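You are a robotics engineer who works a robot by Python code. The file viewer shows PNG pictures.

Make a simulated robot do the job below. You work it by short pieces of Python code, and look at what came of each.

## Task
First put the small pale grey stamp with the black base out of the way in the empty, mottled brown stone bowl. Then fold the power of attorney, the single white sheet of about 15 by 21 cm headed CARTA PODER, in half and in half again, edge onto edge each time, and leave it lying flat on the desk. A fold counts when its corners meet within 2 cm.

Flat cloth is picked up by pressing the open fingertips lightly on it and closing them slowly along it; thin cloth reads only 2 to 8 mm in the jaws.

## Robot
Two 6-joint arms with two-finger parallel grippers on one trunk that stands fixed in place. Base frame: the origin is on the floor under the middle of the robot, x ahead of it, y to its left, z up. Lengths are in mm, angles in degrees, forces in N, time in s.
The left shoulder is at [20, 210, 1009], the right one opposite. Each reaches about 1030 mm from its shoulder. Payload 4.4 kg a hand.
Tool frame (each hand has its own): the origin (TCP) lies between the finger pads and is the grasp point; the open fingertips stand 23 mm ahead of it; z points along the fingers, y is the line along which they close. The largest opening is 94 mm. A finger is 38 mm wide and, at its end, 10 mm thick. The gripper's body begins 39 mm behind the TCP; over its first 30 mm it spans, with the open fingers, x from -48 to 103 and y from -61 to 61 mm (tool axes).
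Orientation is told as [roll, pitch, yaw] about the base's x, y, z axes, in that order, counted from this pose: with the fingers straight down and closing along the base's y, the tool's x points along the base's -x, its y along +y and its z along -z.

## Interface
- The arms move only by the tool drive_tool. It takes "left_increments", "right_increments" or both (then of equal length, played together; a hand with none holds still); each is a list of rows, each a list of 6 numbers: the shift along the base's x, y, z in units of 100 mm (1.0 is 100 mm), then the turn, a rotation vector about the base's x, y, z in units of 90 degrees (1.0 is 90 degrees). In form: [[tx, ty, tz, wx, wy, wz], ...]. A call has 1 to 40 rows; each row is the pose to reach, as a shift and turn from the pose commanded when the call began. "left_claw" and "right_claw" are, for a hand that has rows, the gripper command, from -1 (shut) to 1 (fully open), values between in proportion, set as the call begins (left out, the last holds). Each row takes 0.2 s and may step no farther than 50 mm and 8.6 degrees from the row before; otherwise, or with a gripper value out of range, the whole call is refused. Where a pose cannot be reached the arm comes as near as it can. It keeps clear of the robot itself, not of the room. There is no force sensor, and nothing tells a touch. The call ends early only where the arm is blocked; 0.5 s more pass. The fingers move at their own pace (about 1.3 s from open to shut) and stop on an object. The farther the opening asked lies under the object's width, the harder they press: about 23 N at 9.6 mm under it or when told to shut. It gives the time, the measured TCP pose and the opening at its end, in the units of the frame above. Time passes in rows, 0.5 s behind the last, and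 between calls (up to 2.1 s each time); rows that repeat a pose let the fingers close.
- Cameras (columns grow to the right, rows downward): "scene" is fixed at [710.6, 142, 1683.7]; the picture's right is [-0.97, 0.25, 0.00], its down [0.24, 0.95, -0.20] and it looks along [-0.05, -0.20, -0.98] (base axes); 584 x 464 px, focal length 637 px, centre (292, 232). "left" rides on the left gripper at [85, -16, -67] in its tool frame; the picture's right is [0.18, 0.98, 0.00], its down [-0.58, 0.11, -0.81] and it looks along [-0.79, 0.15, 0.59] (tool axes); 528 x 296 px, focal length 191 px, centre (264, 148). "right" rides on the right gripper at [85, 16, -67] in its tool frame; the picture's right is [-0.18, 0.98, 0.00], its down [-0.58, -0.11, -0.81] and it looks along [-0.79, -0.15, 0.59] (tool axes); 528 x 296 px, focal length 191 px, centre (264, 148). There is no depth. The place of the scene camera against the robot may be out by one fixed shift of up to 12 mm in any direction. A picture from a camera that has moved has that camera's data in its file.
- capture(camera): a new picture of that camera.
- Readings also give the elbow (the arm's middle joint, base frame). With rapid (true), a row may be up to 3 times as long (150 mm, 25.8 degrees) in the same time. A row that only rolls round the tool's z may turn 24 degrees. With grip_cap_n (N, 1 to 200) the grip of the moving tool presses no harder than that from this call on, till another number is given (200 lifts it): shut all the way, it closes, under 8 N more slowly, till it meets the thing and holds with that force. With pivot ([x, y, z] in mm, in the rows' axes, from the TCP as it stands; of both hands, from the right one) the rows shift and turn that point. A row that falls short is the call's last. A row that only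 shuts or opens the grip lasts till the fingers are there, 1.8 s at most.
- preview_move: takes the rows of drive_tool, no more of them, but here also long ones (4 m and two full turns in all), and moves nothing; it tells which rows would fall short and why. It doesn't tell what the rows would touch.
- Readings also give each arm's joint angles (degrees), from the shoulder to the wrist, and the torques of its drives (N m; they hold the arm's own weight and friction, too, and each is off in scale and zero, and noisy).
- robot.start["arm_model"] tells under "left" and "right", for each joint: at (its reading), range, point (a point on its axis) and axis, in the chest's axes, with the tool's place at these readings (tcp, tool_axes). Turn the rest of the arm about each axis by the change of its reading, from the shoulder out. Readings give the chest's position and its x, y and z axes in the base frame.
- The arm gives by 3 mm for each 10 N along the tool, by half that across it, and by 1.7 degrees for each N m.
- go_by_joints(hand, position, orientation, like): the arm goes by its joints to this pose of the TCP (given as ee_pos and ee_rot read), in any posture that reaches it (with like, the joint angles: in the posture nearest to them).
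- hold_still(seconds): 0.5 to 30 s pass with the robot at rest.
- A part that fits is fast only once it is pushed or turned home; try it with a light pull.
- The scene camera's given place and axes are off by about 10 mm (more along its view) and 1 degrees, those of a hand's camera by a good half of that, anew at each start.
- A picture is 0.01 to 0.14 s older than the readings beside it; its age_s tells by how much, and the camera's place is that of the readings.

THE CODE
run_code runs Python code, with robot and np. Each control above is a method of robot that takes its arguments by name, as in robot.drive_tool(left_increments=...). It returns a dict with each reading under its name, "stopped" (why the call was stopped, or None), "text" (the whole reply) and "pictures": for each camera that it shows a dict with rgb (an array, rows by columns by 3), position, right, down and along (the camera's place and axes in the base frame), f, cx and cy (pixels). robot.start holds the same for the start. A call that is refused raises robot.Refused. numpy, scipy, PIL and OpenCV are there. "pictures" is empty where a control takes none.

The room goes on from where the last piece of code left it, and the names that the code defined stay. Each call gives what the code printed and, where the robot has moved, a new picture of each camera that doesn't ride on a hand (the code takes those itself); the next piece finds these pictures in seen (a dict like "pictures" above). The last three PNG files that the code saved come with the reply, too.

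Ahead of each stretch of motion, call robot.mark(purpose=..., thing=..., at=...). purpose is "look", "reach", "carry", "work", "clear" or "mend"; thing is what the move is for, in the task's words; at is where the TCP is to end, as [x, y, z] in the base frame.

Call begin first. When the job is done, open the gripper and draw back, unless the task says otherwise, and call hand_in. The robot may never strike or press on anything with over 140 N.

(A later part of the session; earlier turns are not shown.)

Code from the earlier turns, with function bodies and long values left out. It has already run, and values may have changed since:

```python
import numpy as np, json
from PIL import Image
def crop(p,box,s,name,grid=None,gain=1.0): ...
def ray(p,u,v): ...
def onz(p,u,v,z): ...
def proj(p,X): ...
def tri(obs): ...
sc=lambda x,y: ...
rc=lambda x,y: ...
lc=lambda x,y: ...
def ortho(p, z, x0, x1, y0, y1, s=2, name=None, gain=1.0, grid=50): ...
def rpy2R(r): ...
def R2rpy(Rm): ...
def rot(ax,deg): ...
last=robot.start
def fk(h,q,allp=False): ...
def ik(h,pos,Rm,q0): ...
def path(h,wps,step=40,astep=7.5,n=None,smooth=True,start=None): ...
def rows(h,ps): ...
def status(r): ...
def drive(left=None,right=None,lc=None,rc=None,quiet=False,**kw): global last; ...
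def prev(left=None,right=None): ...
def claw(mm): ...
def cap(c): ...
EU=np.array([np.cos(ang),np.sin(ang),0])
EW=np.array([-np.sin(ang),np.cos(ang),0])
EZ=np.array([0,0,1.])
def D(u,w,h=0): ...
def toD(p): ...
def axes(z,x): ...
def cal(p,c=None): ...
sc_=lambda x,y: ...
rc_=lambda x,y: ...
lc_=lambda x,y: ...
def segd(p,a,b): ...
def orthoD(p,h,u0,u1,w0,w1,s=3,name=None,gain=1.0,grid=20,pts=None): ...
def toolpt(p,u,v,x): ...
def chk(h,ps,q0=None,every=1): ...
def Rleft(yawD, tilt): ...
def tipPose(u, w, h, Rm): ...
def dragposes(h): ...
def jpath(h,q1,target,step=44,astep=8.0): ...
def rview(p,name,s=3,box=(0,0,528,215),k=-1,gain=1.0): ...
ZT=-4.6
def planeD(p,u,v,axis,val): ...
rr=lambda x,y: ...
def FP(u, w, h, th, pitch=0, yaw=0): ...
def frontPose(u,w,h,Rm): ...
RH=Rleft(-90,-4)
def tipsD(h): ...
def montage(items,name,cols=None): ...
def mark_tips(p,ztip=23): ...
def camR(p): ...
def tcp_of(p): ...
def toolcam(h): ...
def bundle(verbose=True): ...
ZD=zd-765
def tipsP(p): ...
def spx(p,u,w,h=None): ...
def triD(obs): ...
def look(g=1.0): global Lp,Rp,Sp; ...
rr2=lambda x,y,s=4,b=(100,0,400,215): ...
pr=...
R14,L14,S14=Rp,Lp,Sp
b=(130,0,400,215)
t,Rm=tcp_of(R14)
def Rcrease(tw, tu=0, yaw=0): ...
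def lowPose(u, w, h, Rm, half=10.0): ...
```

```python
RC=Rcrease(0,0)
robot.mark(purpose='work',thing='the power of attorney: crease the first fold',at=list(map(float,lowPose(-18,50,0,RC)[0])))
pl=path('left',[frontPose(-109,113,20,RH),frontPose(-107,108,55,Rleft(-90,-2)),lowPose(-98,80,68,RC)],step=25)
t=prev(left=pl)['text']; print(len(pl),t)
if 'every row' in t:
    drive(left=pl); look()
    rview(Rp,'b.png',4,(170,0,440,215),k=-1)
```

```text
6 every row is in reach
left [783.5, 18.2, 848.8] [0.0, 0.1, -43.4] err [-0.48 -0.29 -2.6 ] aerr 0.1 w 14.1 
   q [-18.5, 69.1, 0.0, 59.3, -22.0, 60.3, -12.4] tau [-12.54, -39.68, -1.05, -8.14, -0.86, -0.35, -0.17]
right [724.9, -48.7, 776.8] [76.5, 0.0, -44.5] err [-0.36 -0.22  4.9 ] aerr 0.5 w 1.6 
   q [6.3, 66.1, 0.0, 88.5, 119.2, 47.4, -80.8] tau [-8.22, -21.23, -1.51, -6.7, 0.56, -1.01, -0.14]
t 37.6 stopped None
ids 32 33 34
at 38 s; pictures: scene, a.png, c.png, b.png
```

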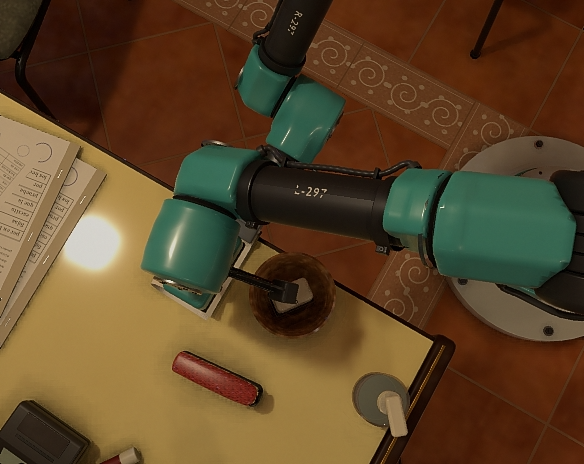

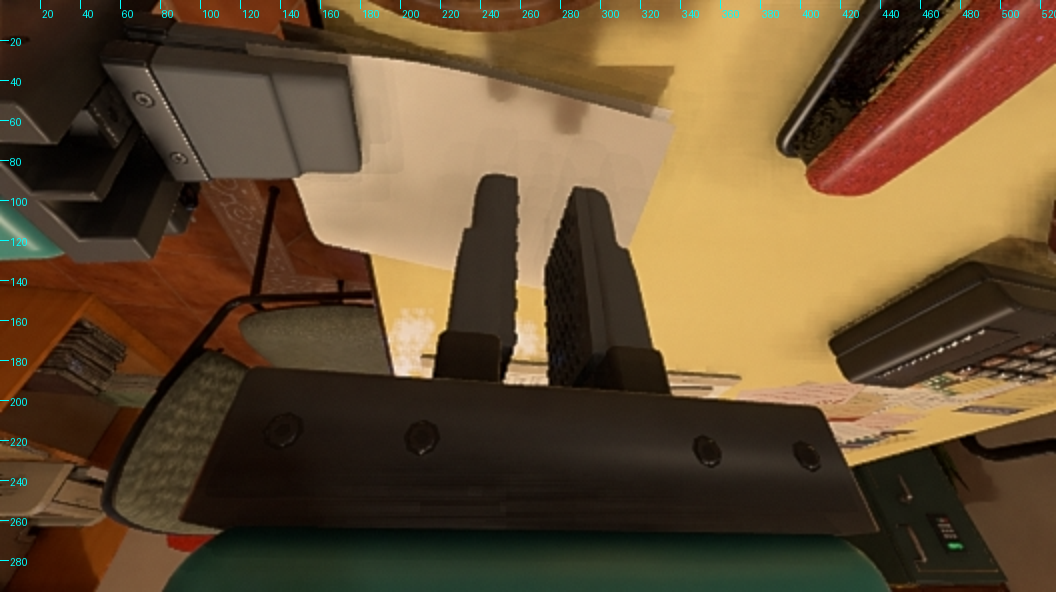

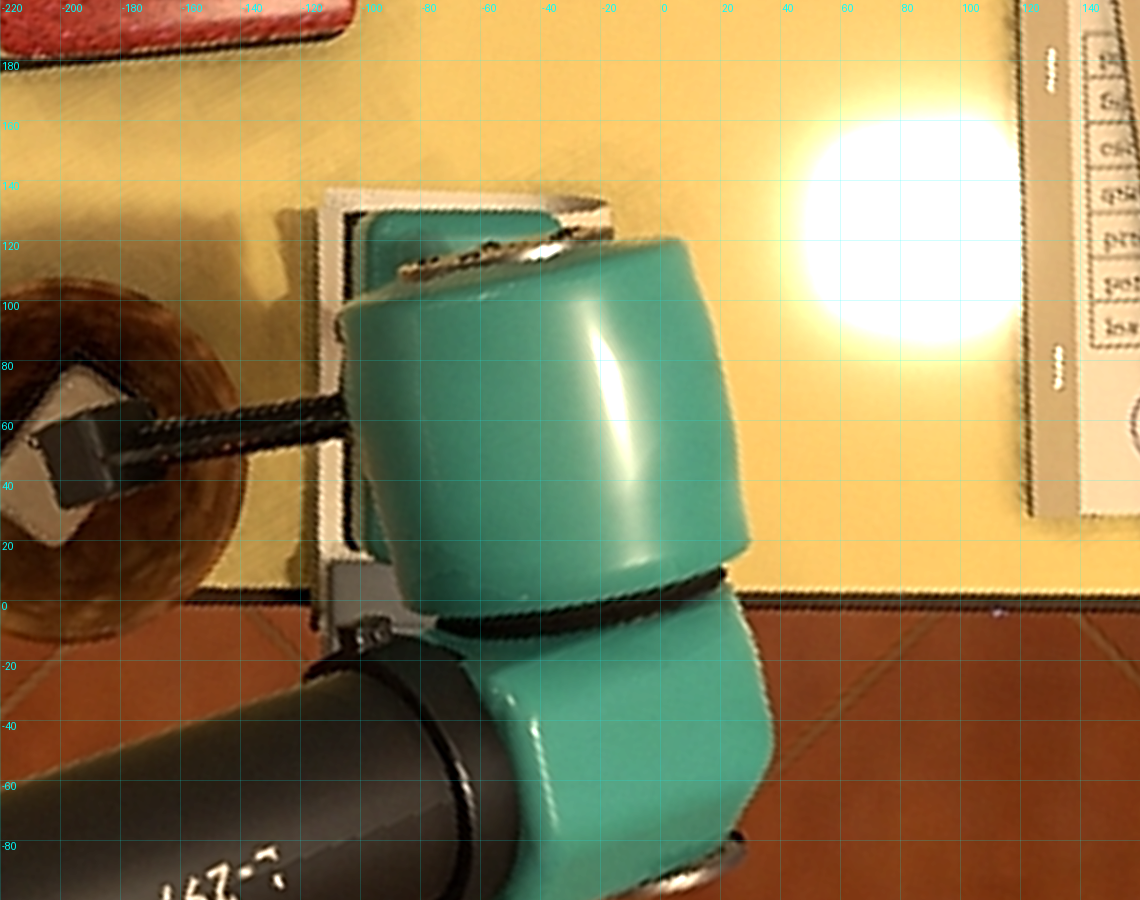

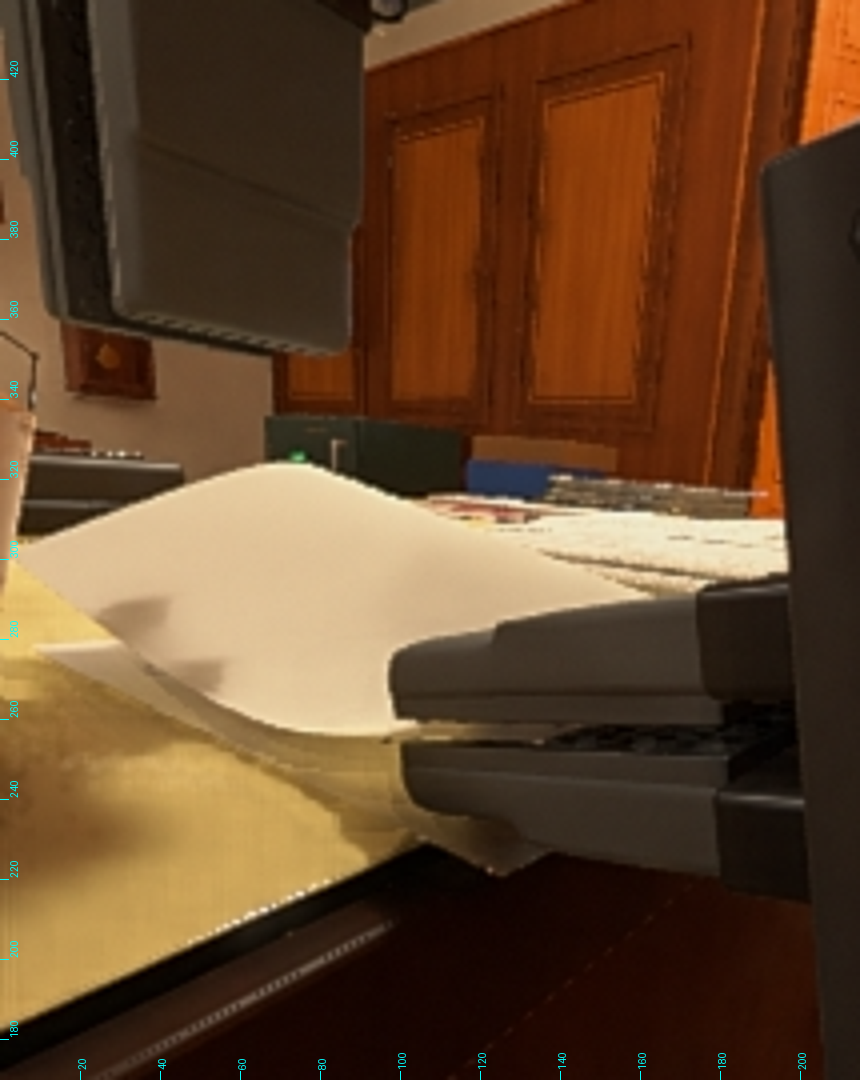

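```python
print('top far',triD([(Rp,299.5,3),(Lp,337,62.5)]),'bottom far',triD([(Rp,277.5,8.5),(Lp,337,56)]))
pl=path('left',[lowPose(-70,56,50,RC),lowPose(-48,50,29,RC),lowPose(-28,50,11,RC)],step=14)
t=prev(left=pl)['text']; print(len(pl),t)
if 'every row' in t:
    drive(left=pl); look()
    rview(Rp,'b.png',4,(170,0,440,215),k=-1)
```

```text
top far (array([-115.93,  128.16,   22.75]), array([0.1, 0.1])) bottom far (array([-111.05,  136.09,    1.49]), array([0.4, 0.4]))
10 every row is in reach
left [812.7, -52.6, 794.8] [0.0, 0.1, -43.4] err [-1.41 -1.14  0.4 ] aerr 0.1 w 14.1 
   q [-21.0, 85.1, 0.0, 34.2, -19.9, 69.7, -13.9] tau [-13.56, -43.32, -1.09, -8.44, -1.0, -0.39, -0.03]
right [724.9, -48.7, 776.8] [76.5, 0.0, -44.5] err [-0.36 -0.22  4.9 ] aerr 0.5 w 1.6 
   q [6.3, 66.1, 0.0, 88.5, 119.2, 47.4, -80.8] tau [-9.29, -21.4, -1.41, -6.68, 0.53, -0.99, -0.11]
t 40.1 stopped None
ids 35 36 37
at 40 s; pictures: scene, a.png, c.png, b.png
```

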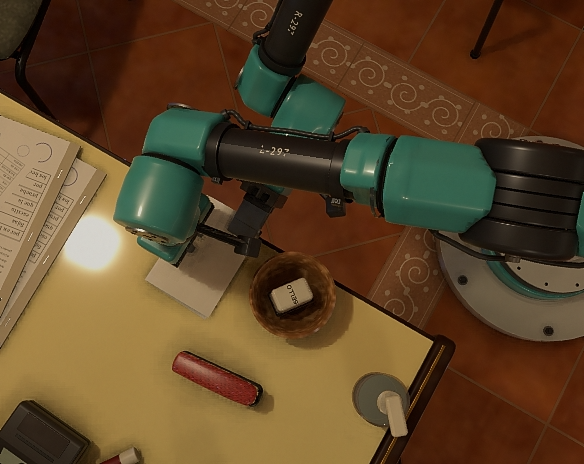

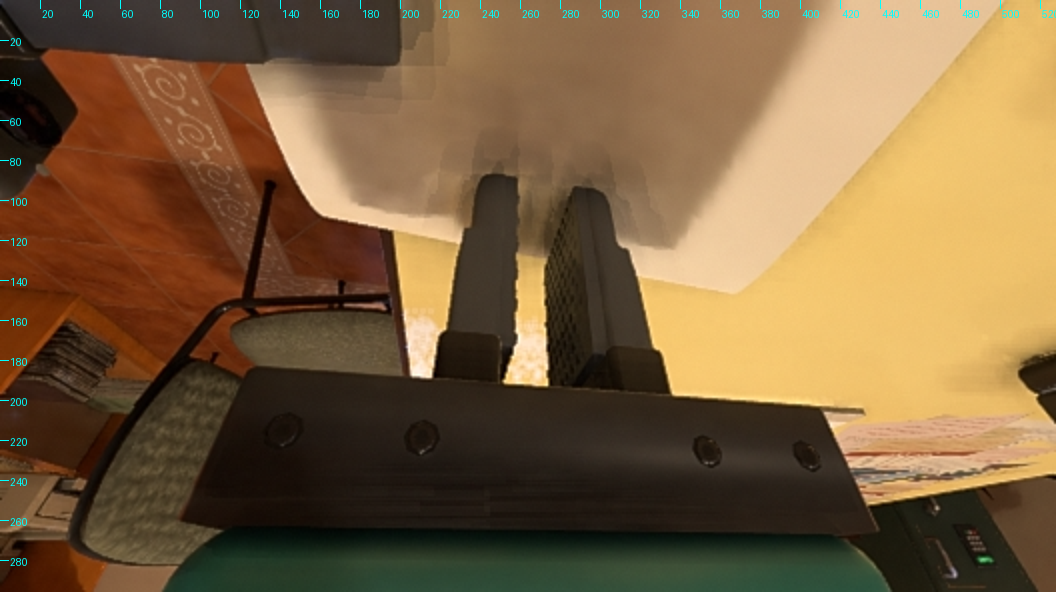

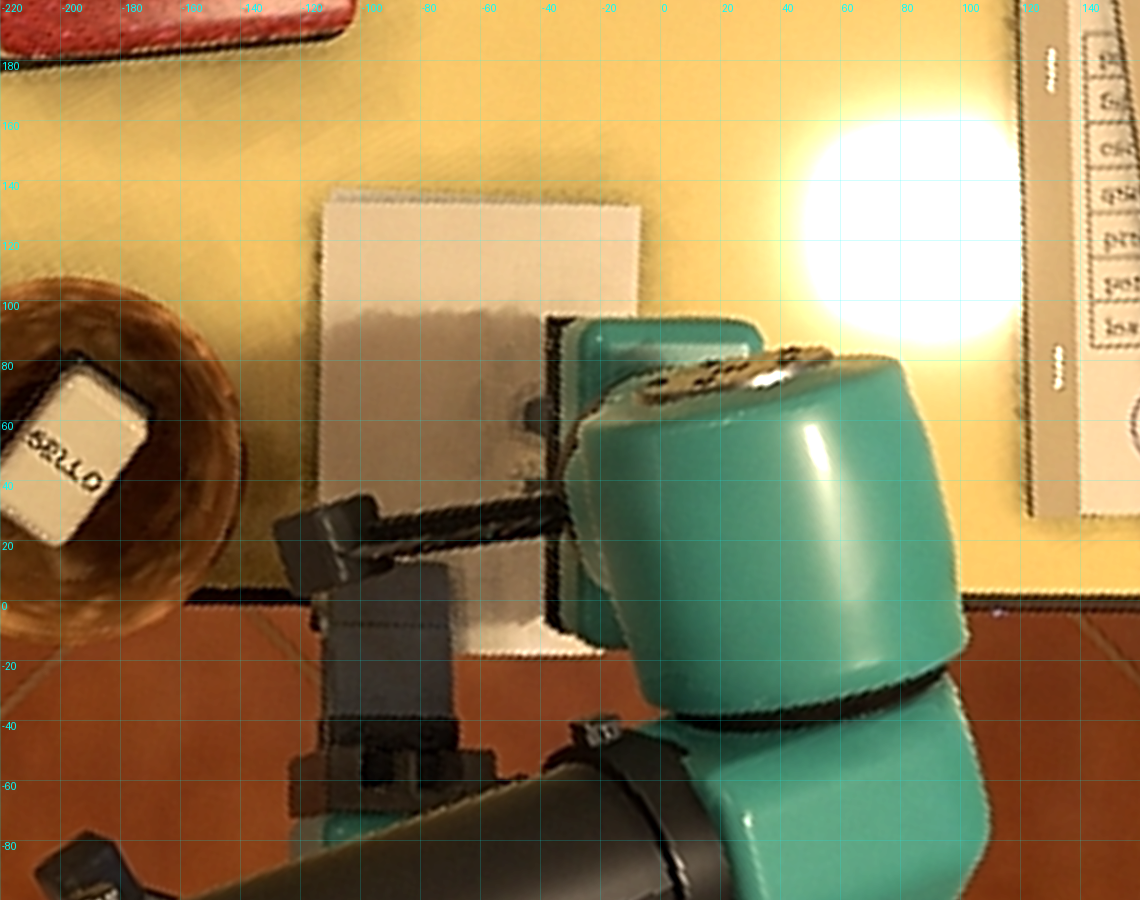

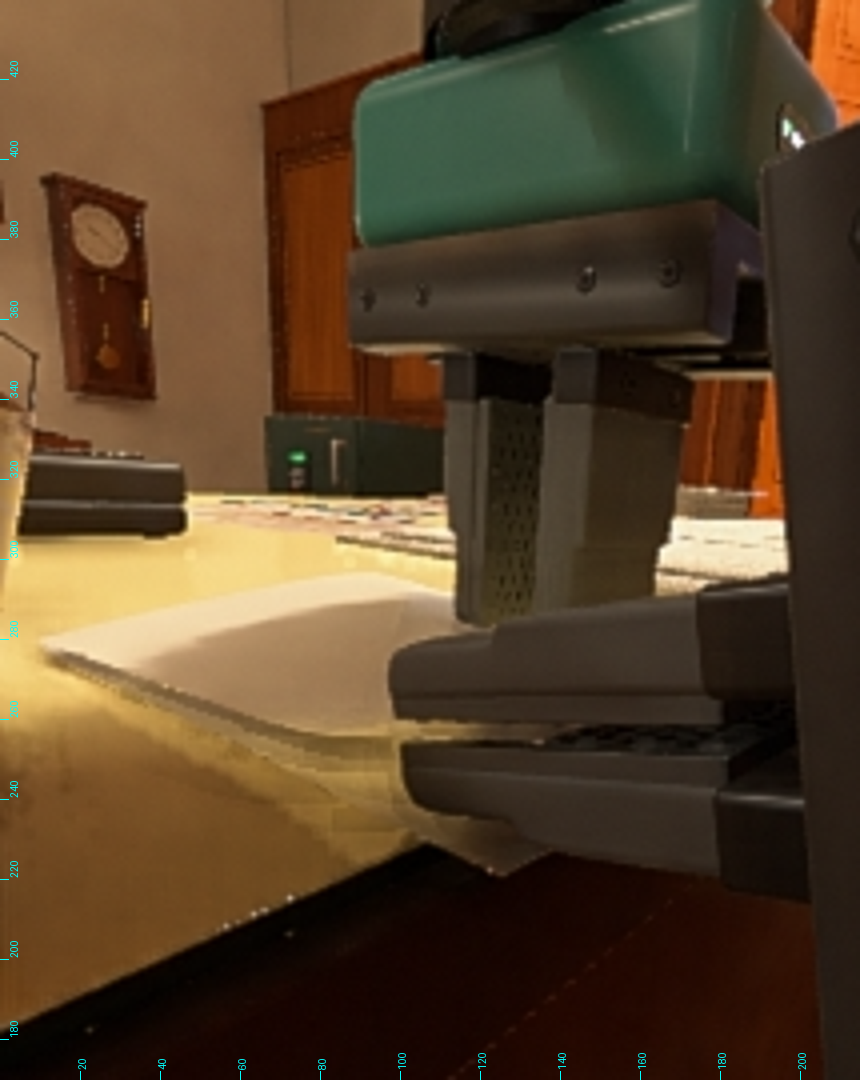

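```python
drive(left=path('left',[lowPose(-19,50,4,RC),lowPose(-17,50,0,RC),lowPose(-17,50,-7,RC)],n=5,smooth=True)); look(); print(tipsD('left'))
rview(Rp,'b.png',6,(210,0,350,215),k=-1)
```

```text
left [820.3, -58.9, 783.6] [0.1, 0.1, -43.4] err [-1.79  0.13  7.2 ] aerr 0.2 w 14.2 
   q [-20.9, 92.3, 0.0, 19.5, -19.2, 76.7, -16.6] tau [-9.83, -30.47, -0.93, -4.14, -0.18, -0.86, 0.02]
right [726.5, -49.9, 776.4] [76.4, 0.0, -44.6] err [ 1.24 -1.42  4.5 ] aerr 0.4 w 1.6 
   q [6.3, 66.1, 0.0, 88.3, 119.2, 47.3, -80.7] tau [-9.89, -21.41, -1.39, -5.62, 0.26, -0.82, -0.08]
t 41.5 stopped None
ids 38 39 40
(array([ 0.57, 48.94,  0.17]), array([-37.42,  48.87,   0.23]))
at 41 s; pictures: scene, a.png, c.png, b.png
```

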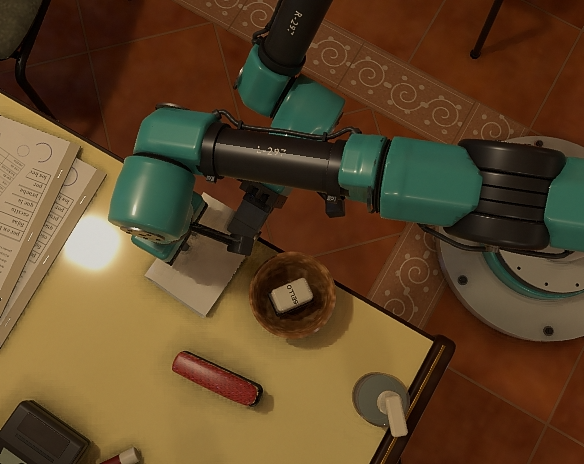

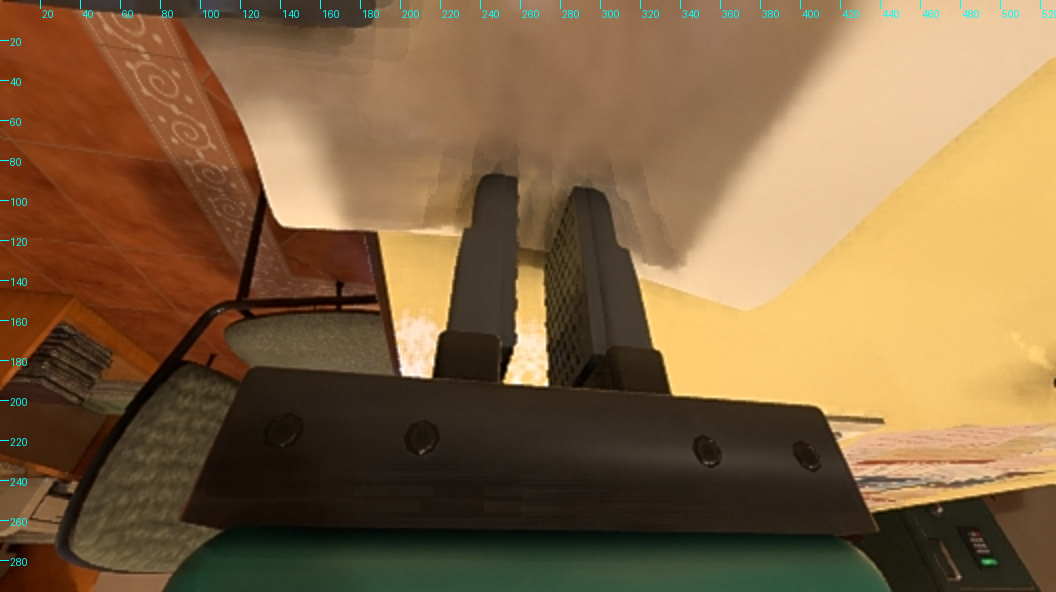

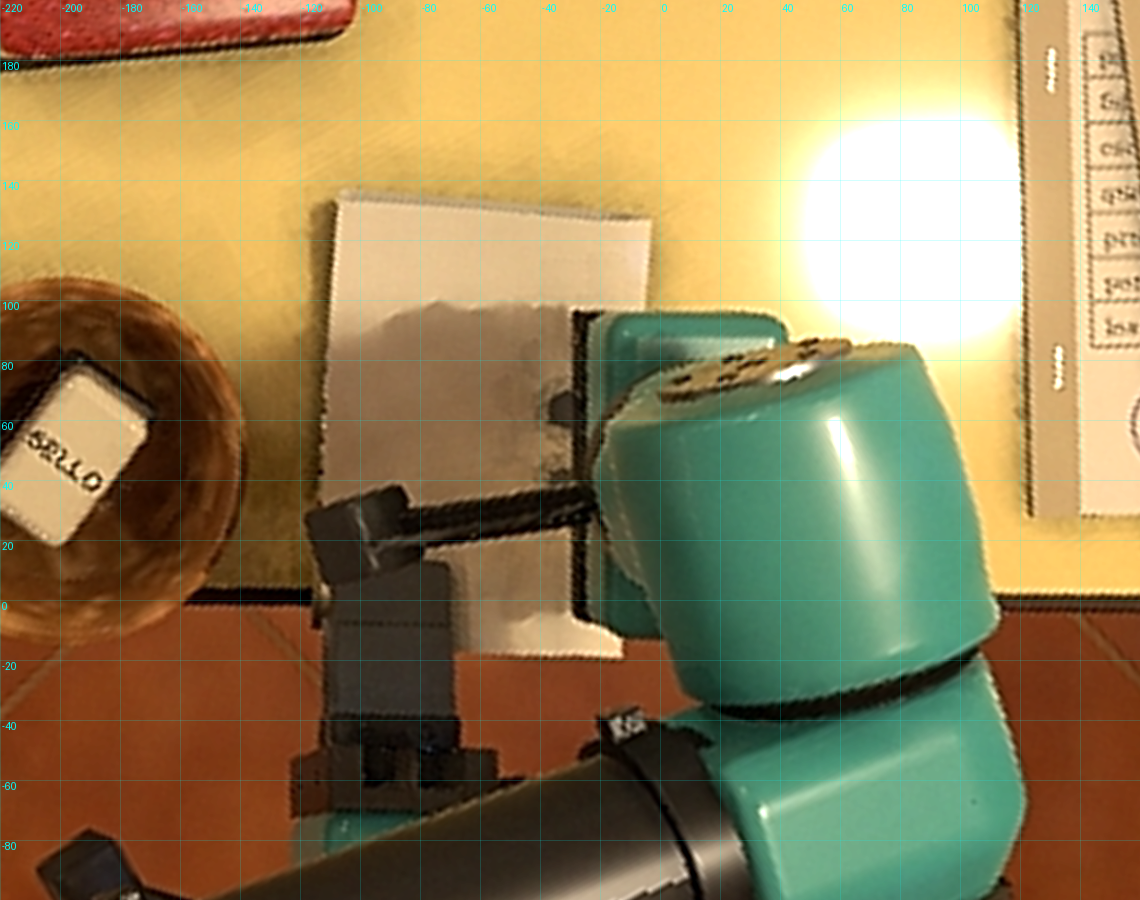

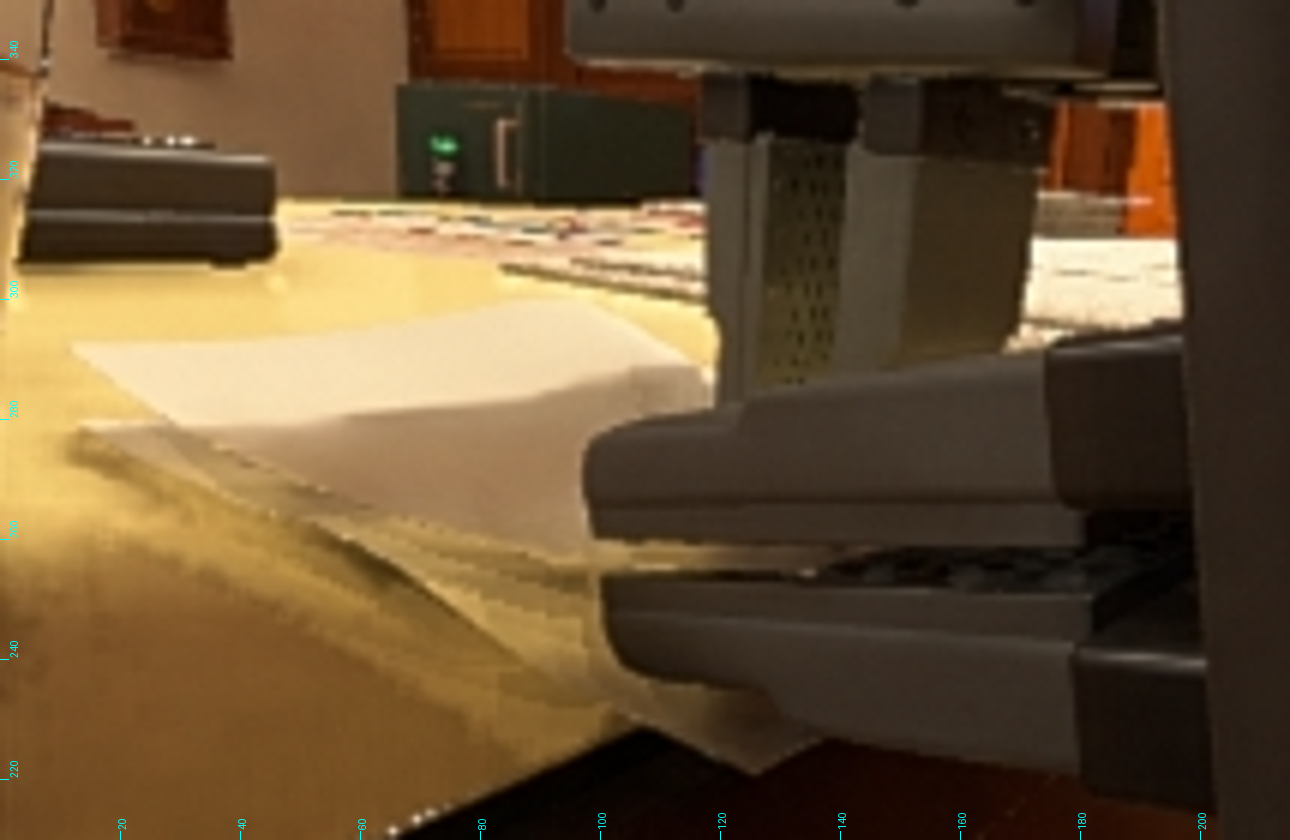

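```python
pl=path('left',[lowPose(-18,49,14,RC),lowPose(-20,32,24,RC),lowPose(-20,16,18,RC)],step=16)
t=prev(left=pl+[lowPose(-18,16,-7,RC)])['text']; print(len(pl),t)
if 'every row' in t:
    drive(left=pl,quiet=True); La=cap('left'); Ra=cap('right'); Sa=cap('scene')
    drive(left=path('left',[lowPose(-18,16,4,RC),lowPose(-18,16,-7,RC)],n=4)); look(); print(tipsD('left'))
    rview(Ra,'_1.png',5,(210,0,330,215),k=-1); rview(Rp,'_2.png',5,(210,0,330,215),k=-1)
    def vstack(names,out):
        ims=[Image.open(n).copy() for n in names]; M=Image.new('RGB',(max(i.width for i in ims),sum(i.height for i in ims))); y=0
        for i in ims: M.paste(i,(0,y)); y+=i.height
        import os
        for n in names: os.remove(n)
        M.save(out)
    vstack(['_1.png','_2.png'],'b.png')
    crop(La,(0,0,528,200),2,'_1.png',20); crop(Lp,(0,0,528,200),2,'_2.png',20); vstack(['_1.png','_2.png'],'a.png')
```

```text
6 every row is in reach
left [797.5, -82.9, 783.5] [0.0, 0.2, -43.3] err [-0.46  0.1   7.1 ] aerr 0.3 w 14.1 
   q [-23.0, 85.5, 0.0, 36.6, -20.0, 67.6, -11.0] tau [-8.76, -29.84, -0.6, -4.65, -0.38, -1.56, -0.12]
right [726.5, -50.0, 776.4] [76.5, 0.0, -44.4] err [ 1.24 -1.52  4.5 ] aerr 0.5 w 1.6 
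   q [6.3, 66.2, 0.0, 88.3, 119.0, 47.3, -80.6] tau [-10.04, -20.66, -1.28, -6.0, 0.07, -0.86, -0.05]
t 44.2 stopped None
ids 44 45 46
(array([ 0.52, 15.83,  0.03]), array([-37.48,  15.69,   0.17]))
at 44 s; pictures: scene, c.png, b.png, a.png
```

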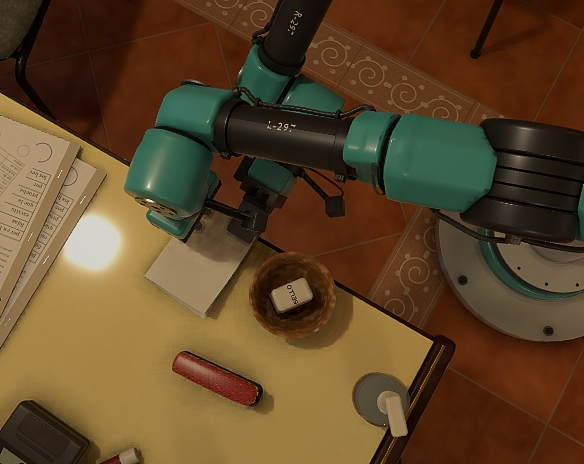

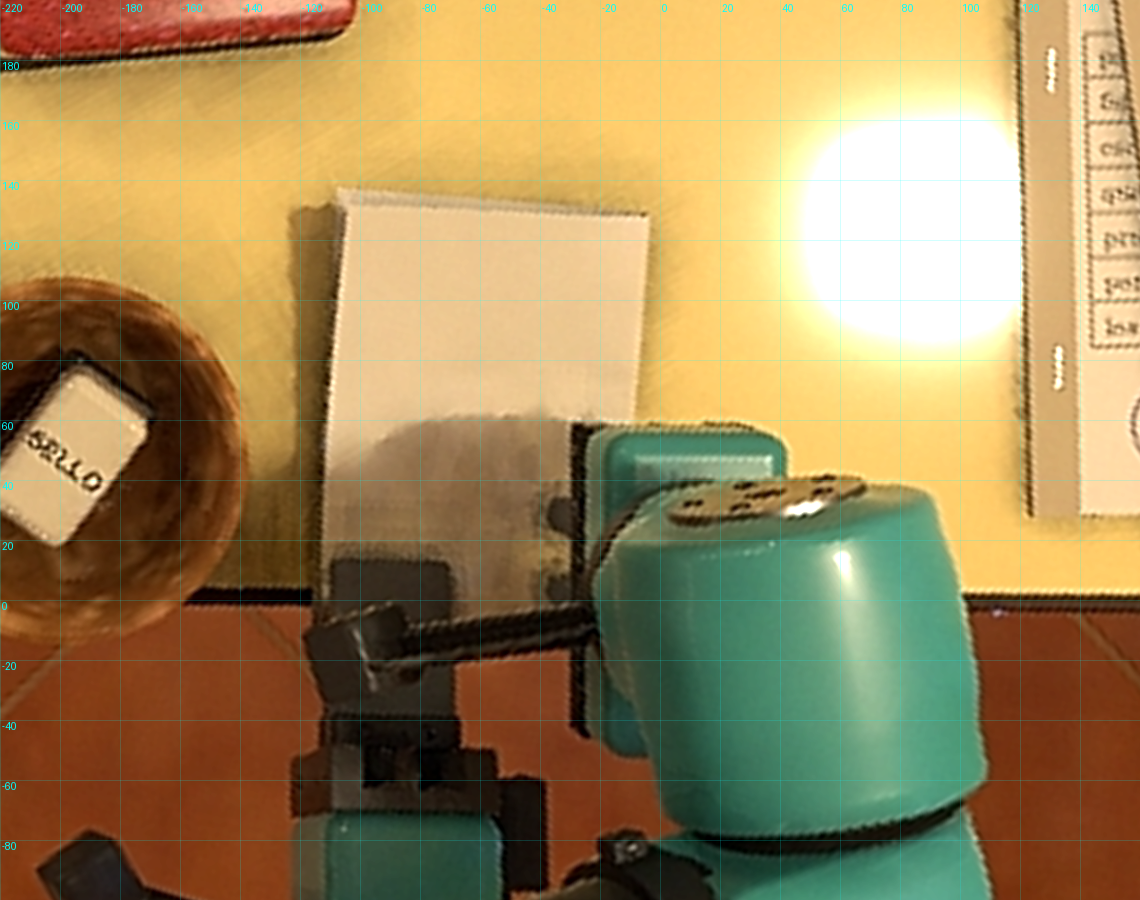

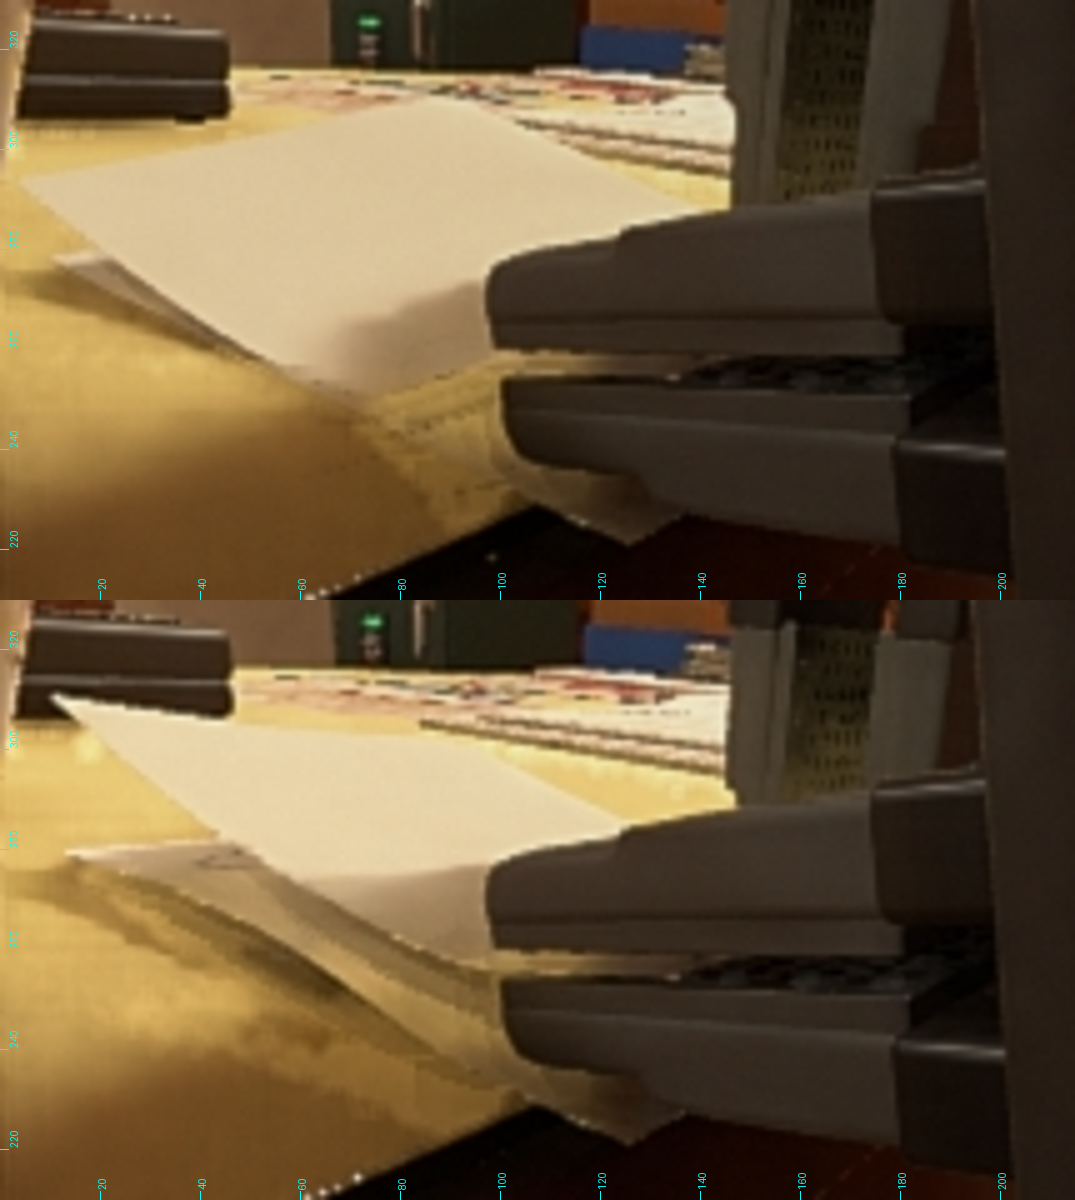

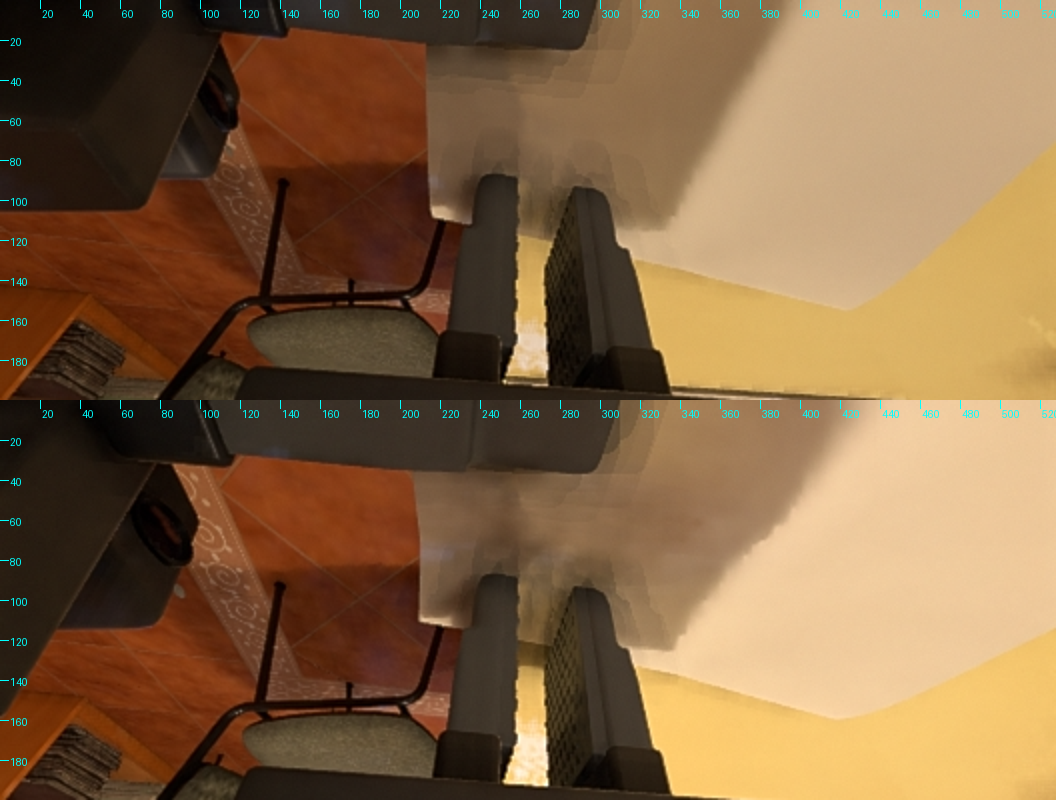

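```python
R1c=Rcrease(10,0.5); R2c=Rcrease(19,0.5)
pl=path('left',[lowPose(-19,18,16,RC),lowPose(-21,55,28,Rcrease(5,0)),lowPose(-19,86,20,R1c),lowPose(-17,87,6,R1c),lowPose(-17,87,-7,R1c)],step=17)
pl2=path('left',[lowPose(-17,88,12,R1c),lowPose(-17,106,20,Rcrease(15,.5)),lowPose(-15,120,12,R2c),lowPose(-15,120,-7,R2c)],step=14,start=pl[-1])
t=prev(left=pl+pl2)['text']; print(len(pl),len(pl2),t)
if 'every row' in t:
    drive(left=pl,lc=-1); La=cap('left'); Ra=cap('right'); Sa=cap('scene'); print(tipsD('left'))
    drive(left=pl2); look(); print(tipsD('left'))
    rview(Ra,'_1.png',5,(210,0,330,215),k=-1); rview(Rp,'_2.png',5,(210,0,330,215),k=-1); vstack(['_1.png','_2.png'],'b.png')
    crop(La,(0,0,528,200),2,'_1.png',20); crop(Lp,(0,0,528,200),2,'_2.png',20); vstack(['_1.png','_2.png'],'a.png')
```

```text
9 8 every row is in reach
left [846.3, -34.4, 785.0] [9.9, -0.4, -43.3] err [1.64 0.55 7.05] aerr 0.3 w 0.0 
   q [-20.4, 91.1, 0.0, 23.9, -29.6, 70.5, -12.7] tau [-11.8, -31.76, -1.26, -4.66, 0.28, -1.18, -0.07]
right [726.4, -49.9, 776.4] [76.4, -0.1, -44.6] err [ 1.14 -1.42  4.5 ] aerr 0.4 w 1.6 
   q [6.3, 66.1, 0.0, 88.4, 119.4, 47.3, -80.9] tau [-9.71, -20.52, -2.09, -6.2, 0.05, -0.8, 0.02]
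t 46.4 stopped None
(array([ 2.75, 88.55,  2.08]), array([-35.24,  88.42,   1.81]))
left [867.0, -16.2, 785.3] [19.2, -0.4, -43.5] err [ 0.58 -1.28  6.74] aerr 0.3 w 0.0 
   q [-19.7, 92.4, 0.0, 23.3, -39.7, 67.6, -9.4] tau [-9.72, -29.75, -1.12, -3.39, 0.61, -0.1, 0.02]
right [726.3, -49.9, 776.4] [76.5, -0.1, -44.6] err [ 1.04 -1.42  4.5 ] aerr 0.5 w 1.6 
   q [6.3, 66.1, 0.0, 88.5, 119.5, 47.4, -81.0] tau [-9.89, -20.7, -1.33, -6.01, -0.12, -0.71, -0.02]
t 48.2 stopped None
ids 50 51 52
(array([  5.25, 119.55,   3.31]), array([-32.75, 119.55,   3.05]))
at 48 s; pictures: scene, c.png, b.png, a.png
```

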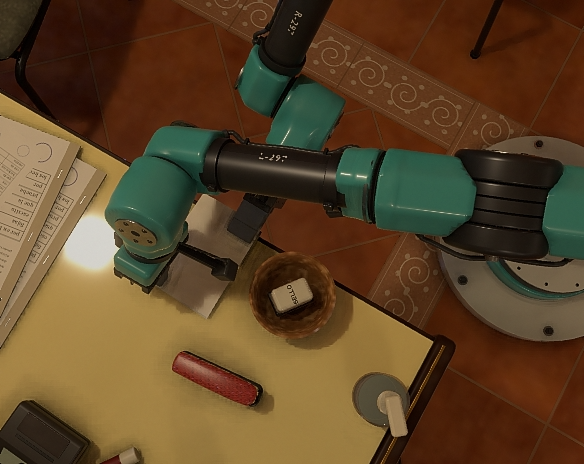

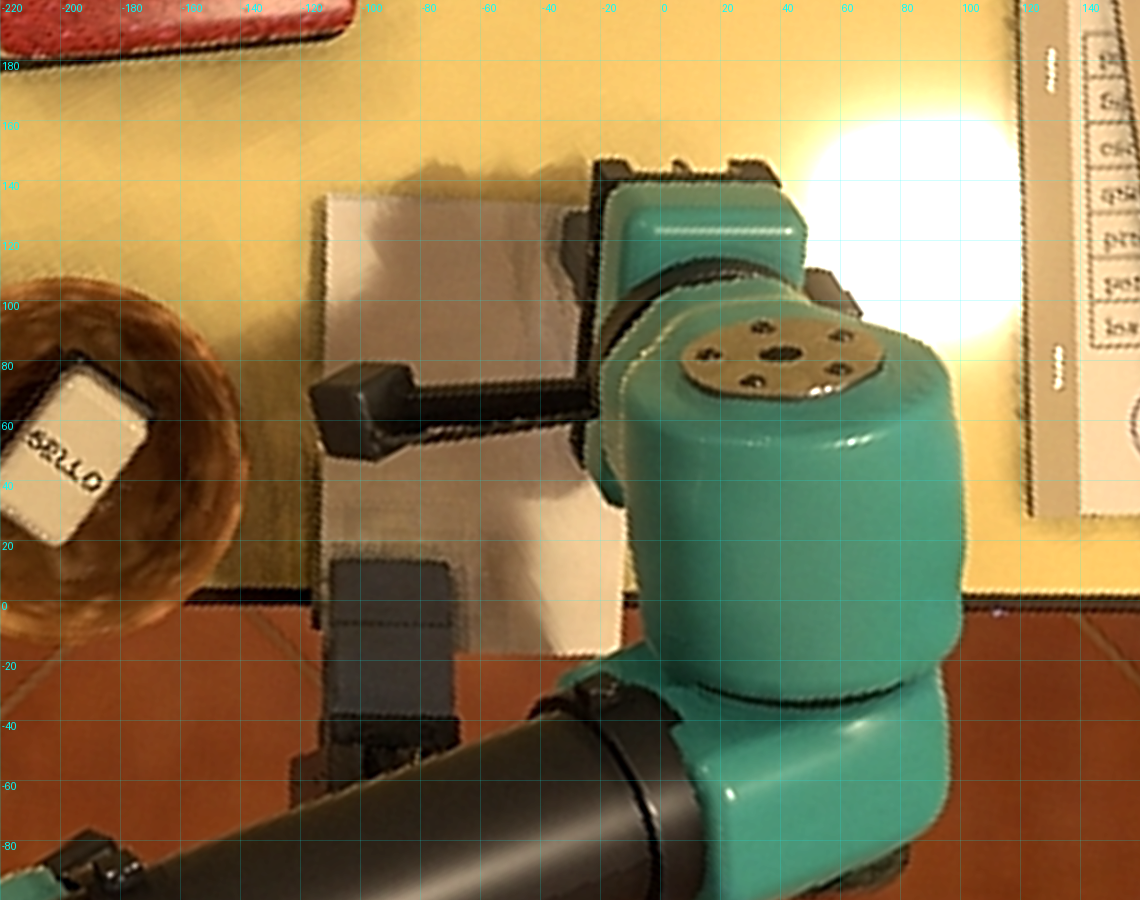

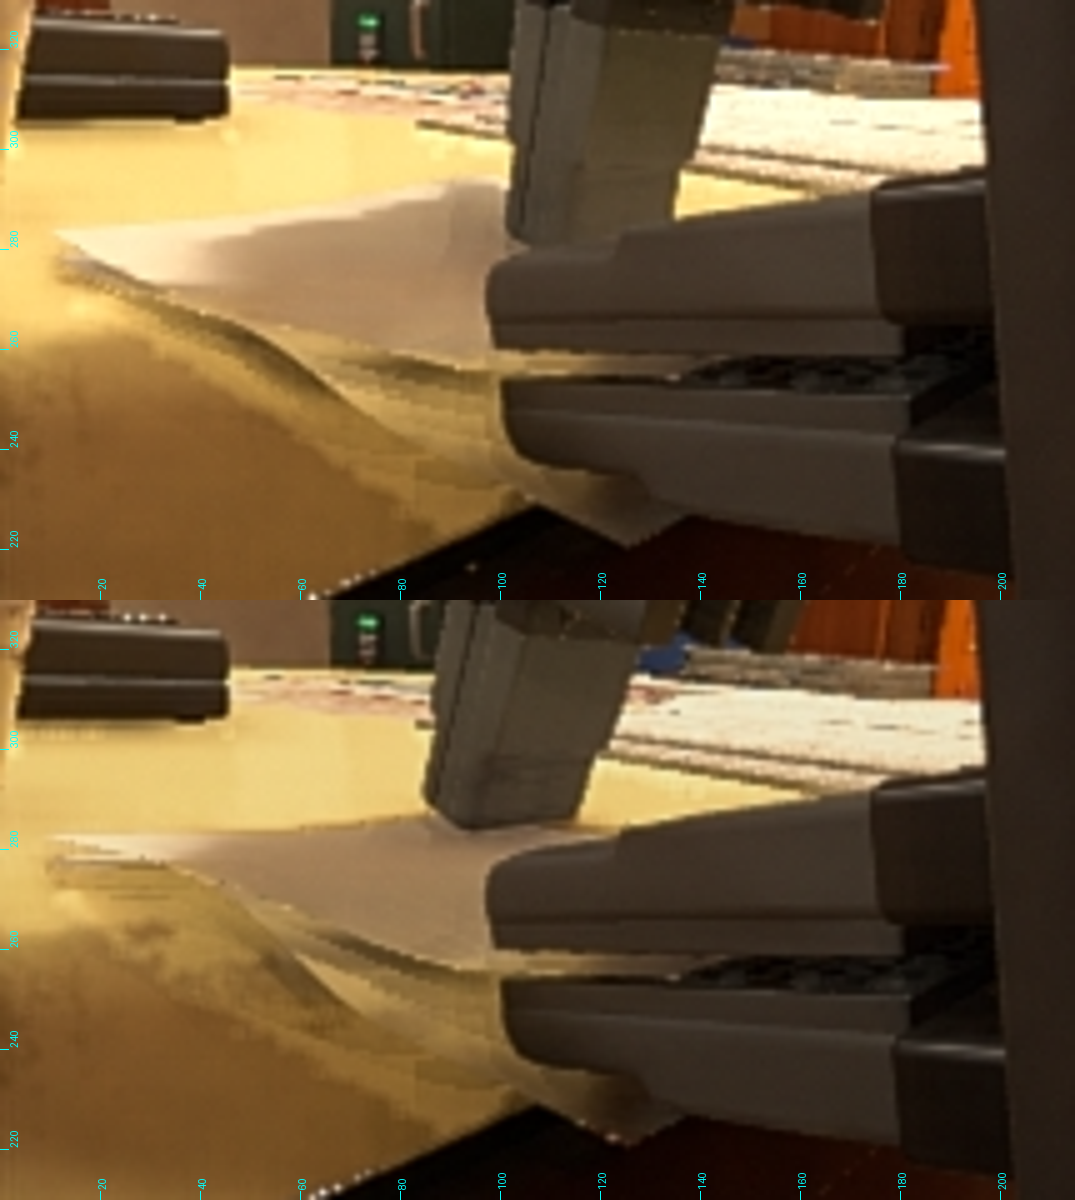

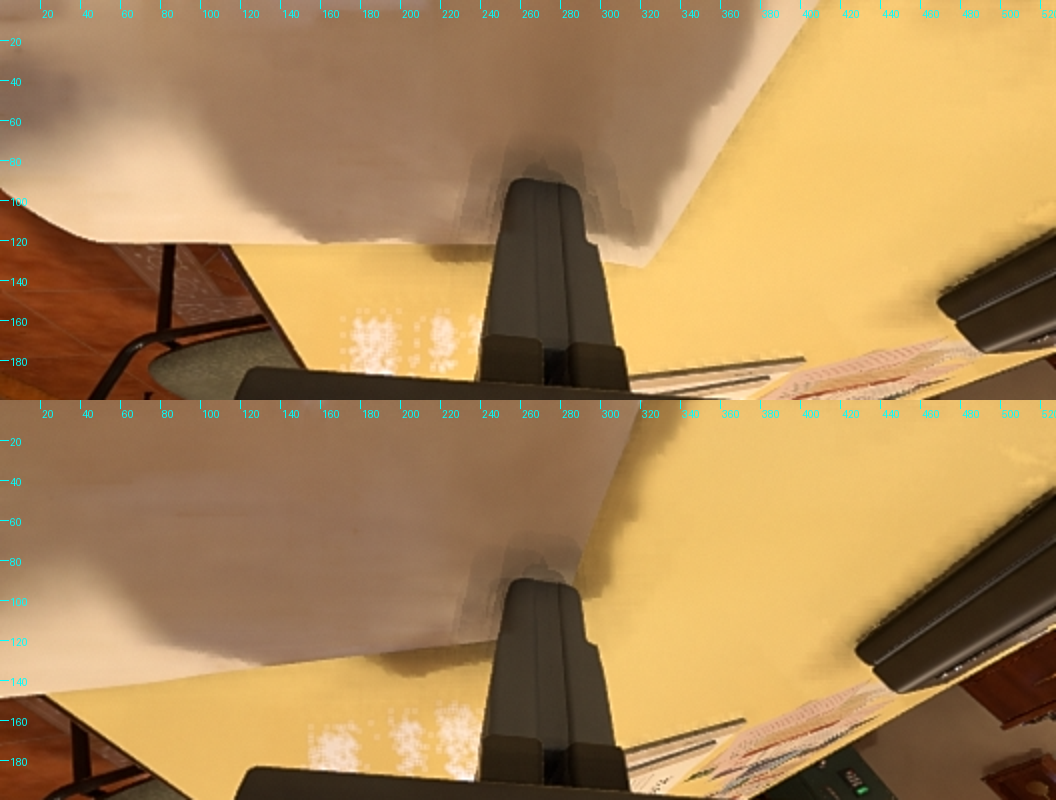

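```python
robot.mark(purpose='clear',thing='the power of attorney: let go of the folded corner',at=list(map(float,FP(-92,-75,32,180)[0])))
hl=lowPose(-15,120,-3.5,R2c)
drive(left=[hl,hl],right=[FP(-94,-9,19,180,14,-1),FP(-93.5,-9,23,180,14,-1)],quiet=True)
drive(right=[FP(-93.5,-9.5,24,180,14,-1)],rc=claw(10),quiet=True)
drive(right=path('right',[FP(-93,-45,27,180,14,-1),FP(-92,-75,32,180,12,0)],step=20))
look(); rview(Rp,'b.png',6,(210,0,350,215),k=-1)
```

```text
left [867.3, -16.1, 785.4] [19.1, -0.3, -43.3] err [ 0.88 -1.18  3.34] aerr 0.4 w 0.0 
   q [-19.7, 93.1, 0.0, 21.7, -39.3, 68.5, -10.1] tau [-11.74, -37.06, -0.94, -6.82, -0.56, -0.39, -0.02]
right [682.1, -99.3, 792.8] [78.0, -0.2, -43.5] err [ 0.46 -1.23  0.4 ] aerr 0.2 w 9.7 
   q [11.2, 61.3, 0.0, 96.6, 115.5, 52.2, -83.3] tau [-11.55, -25.17, -1.64, -7.62, 0.93, 1.4, -0.16]
t 51.4 stopped None
ids 53 54 55
at 51 s; pictures: scene, a.png, c.png, b.png
```

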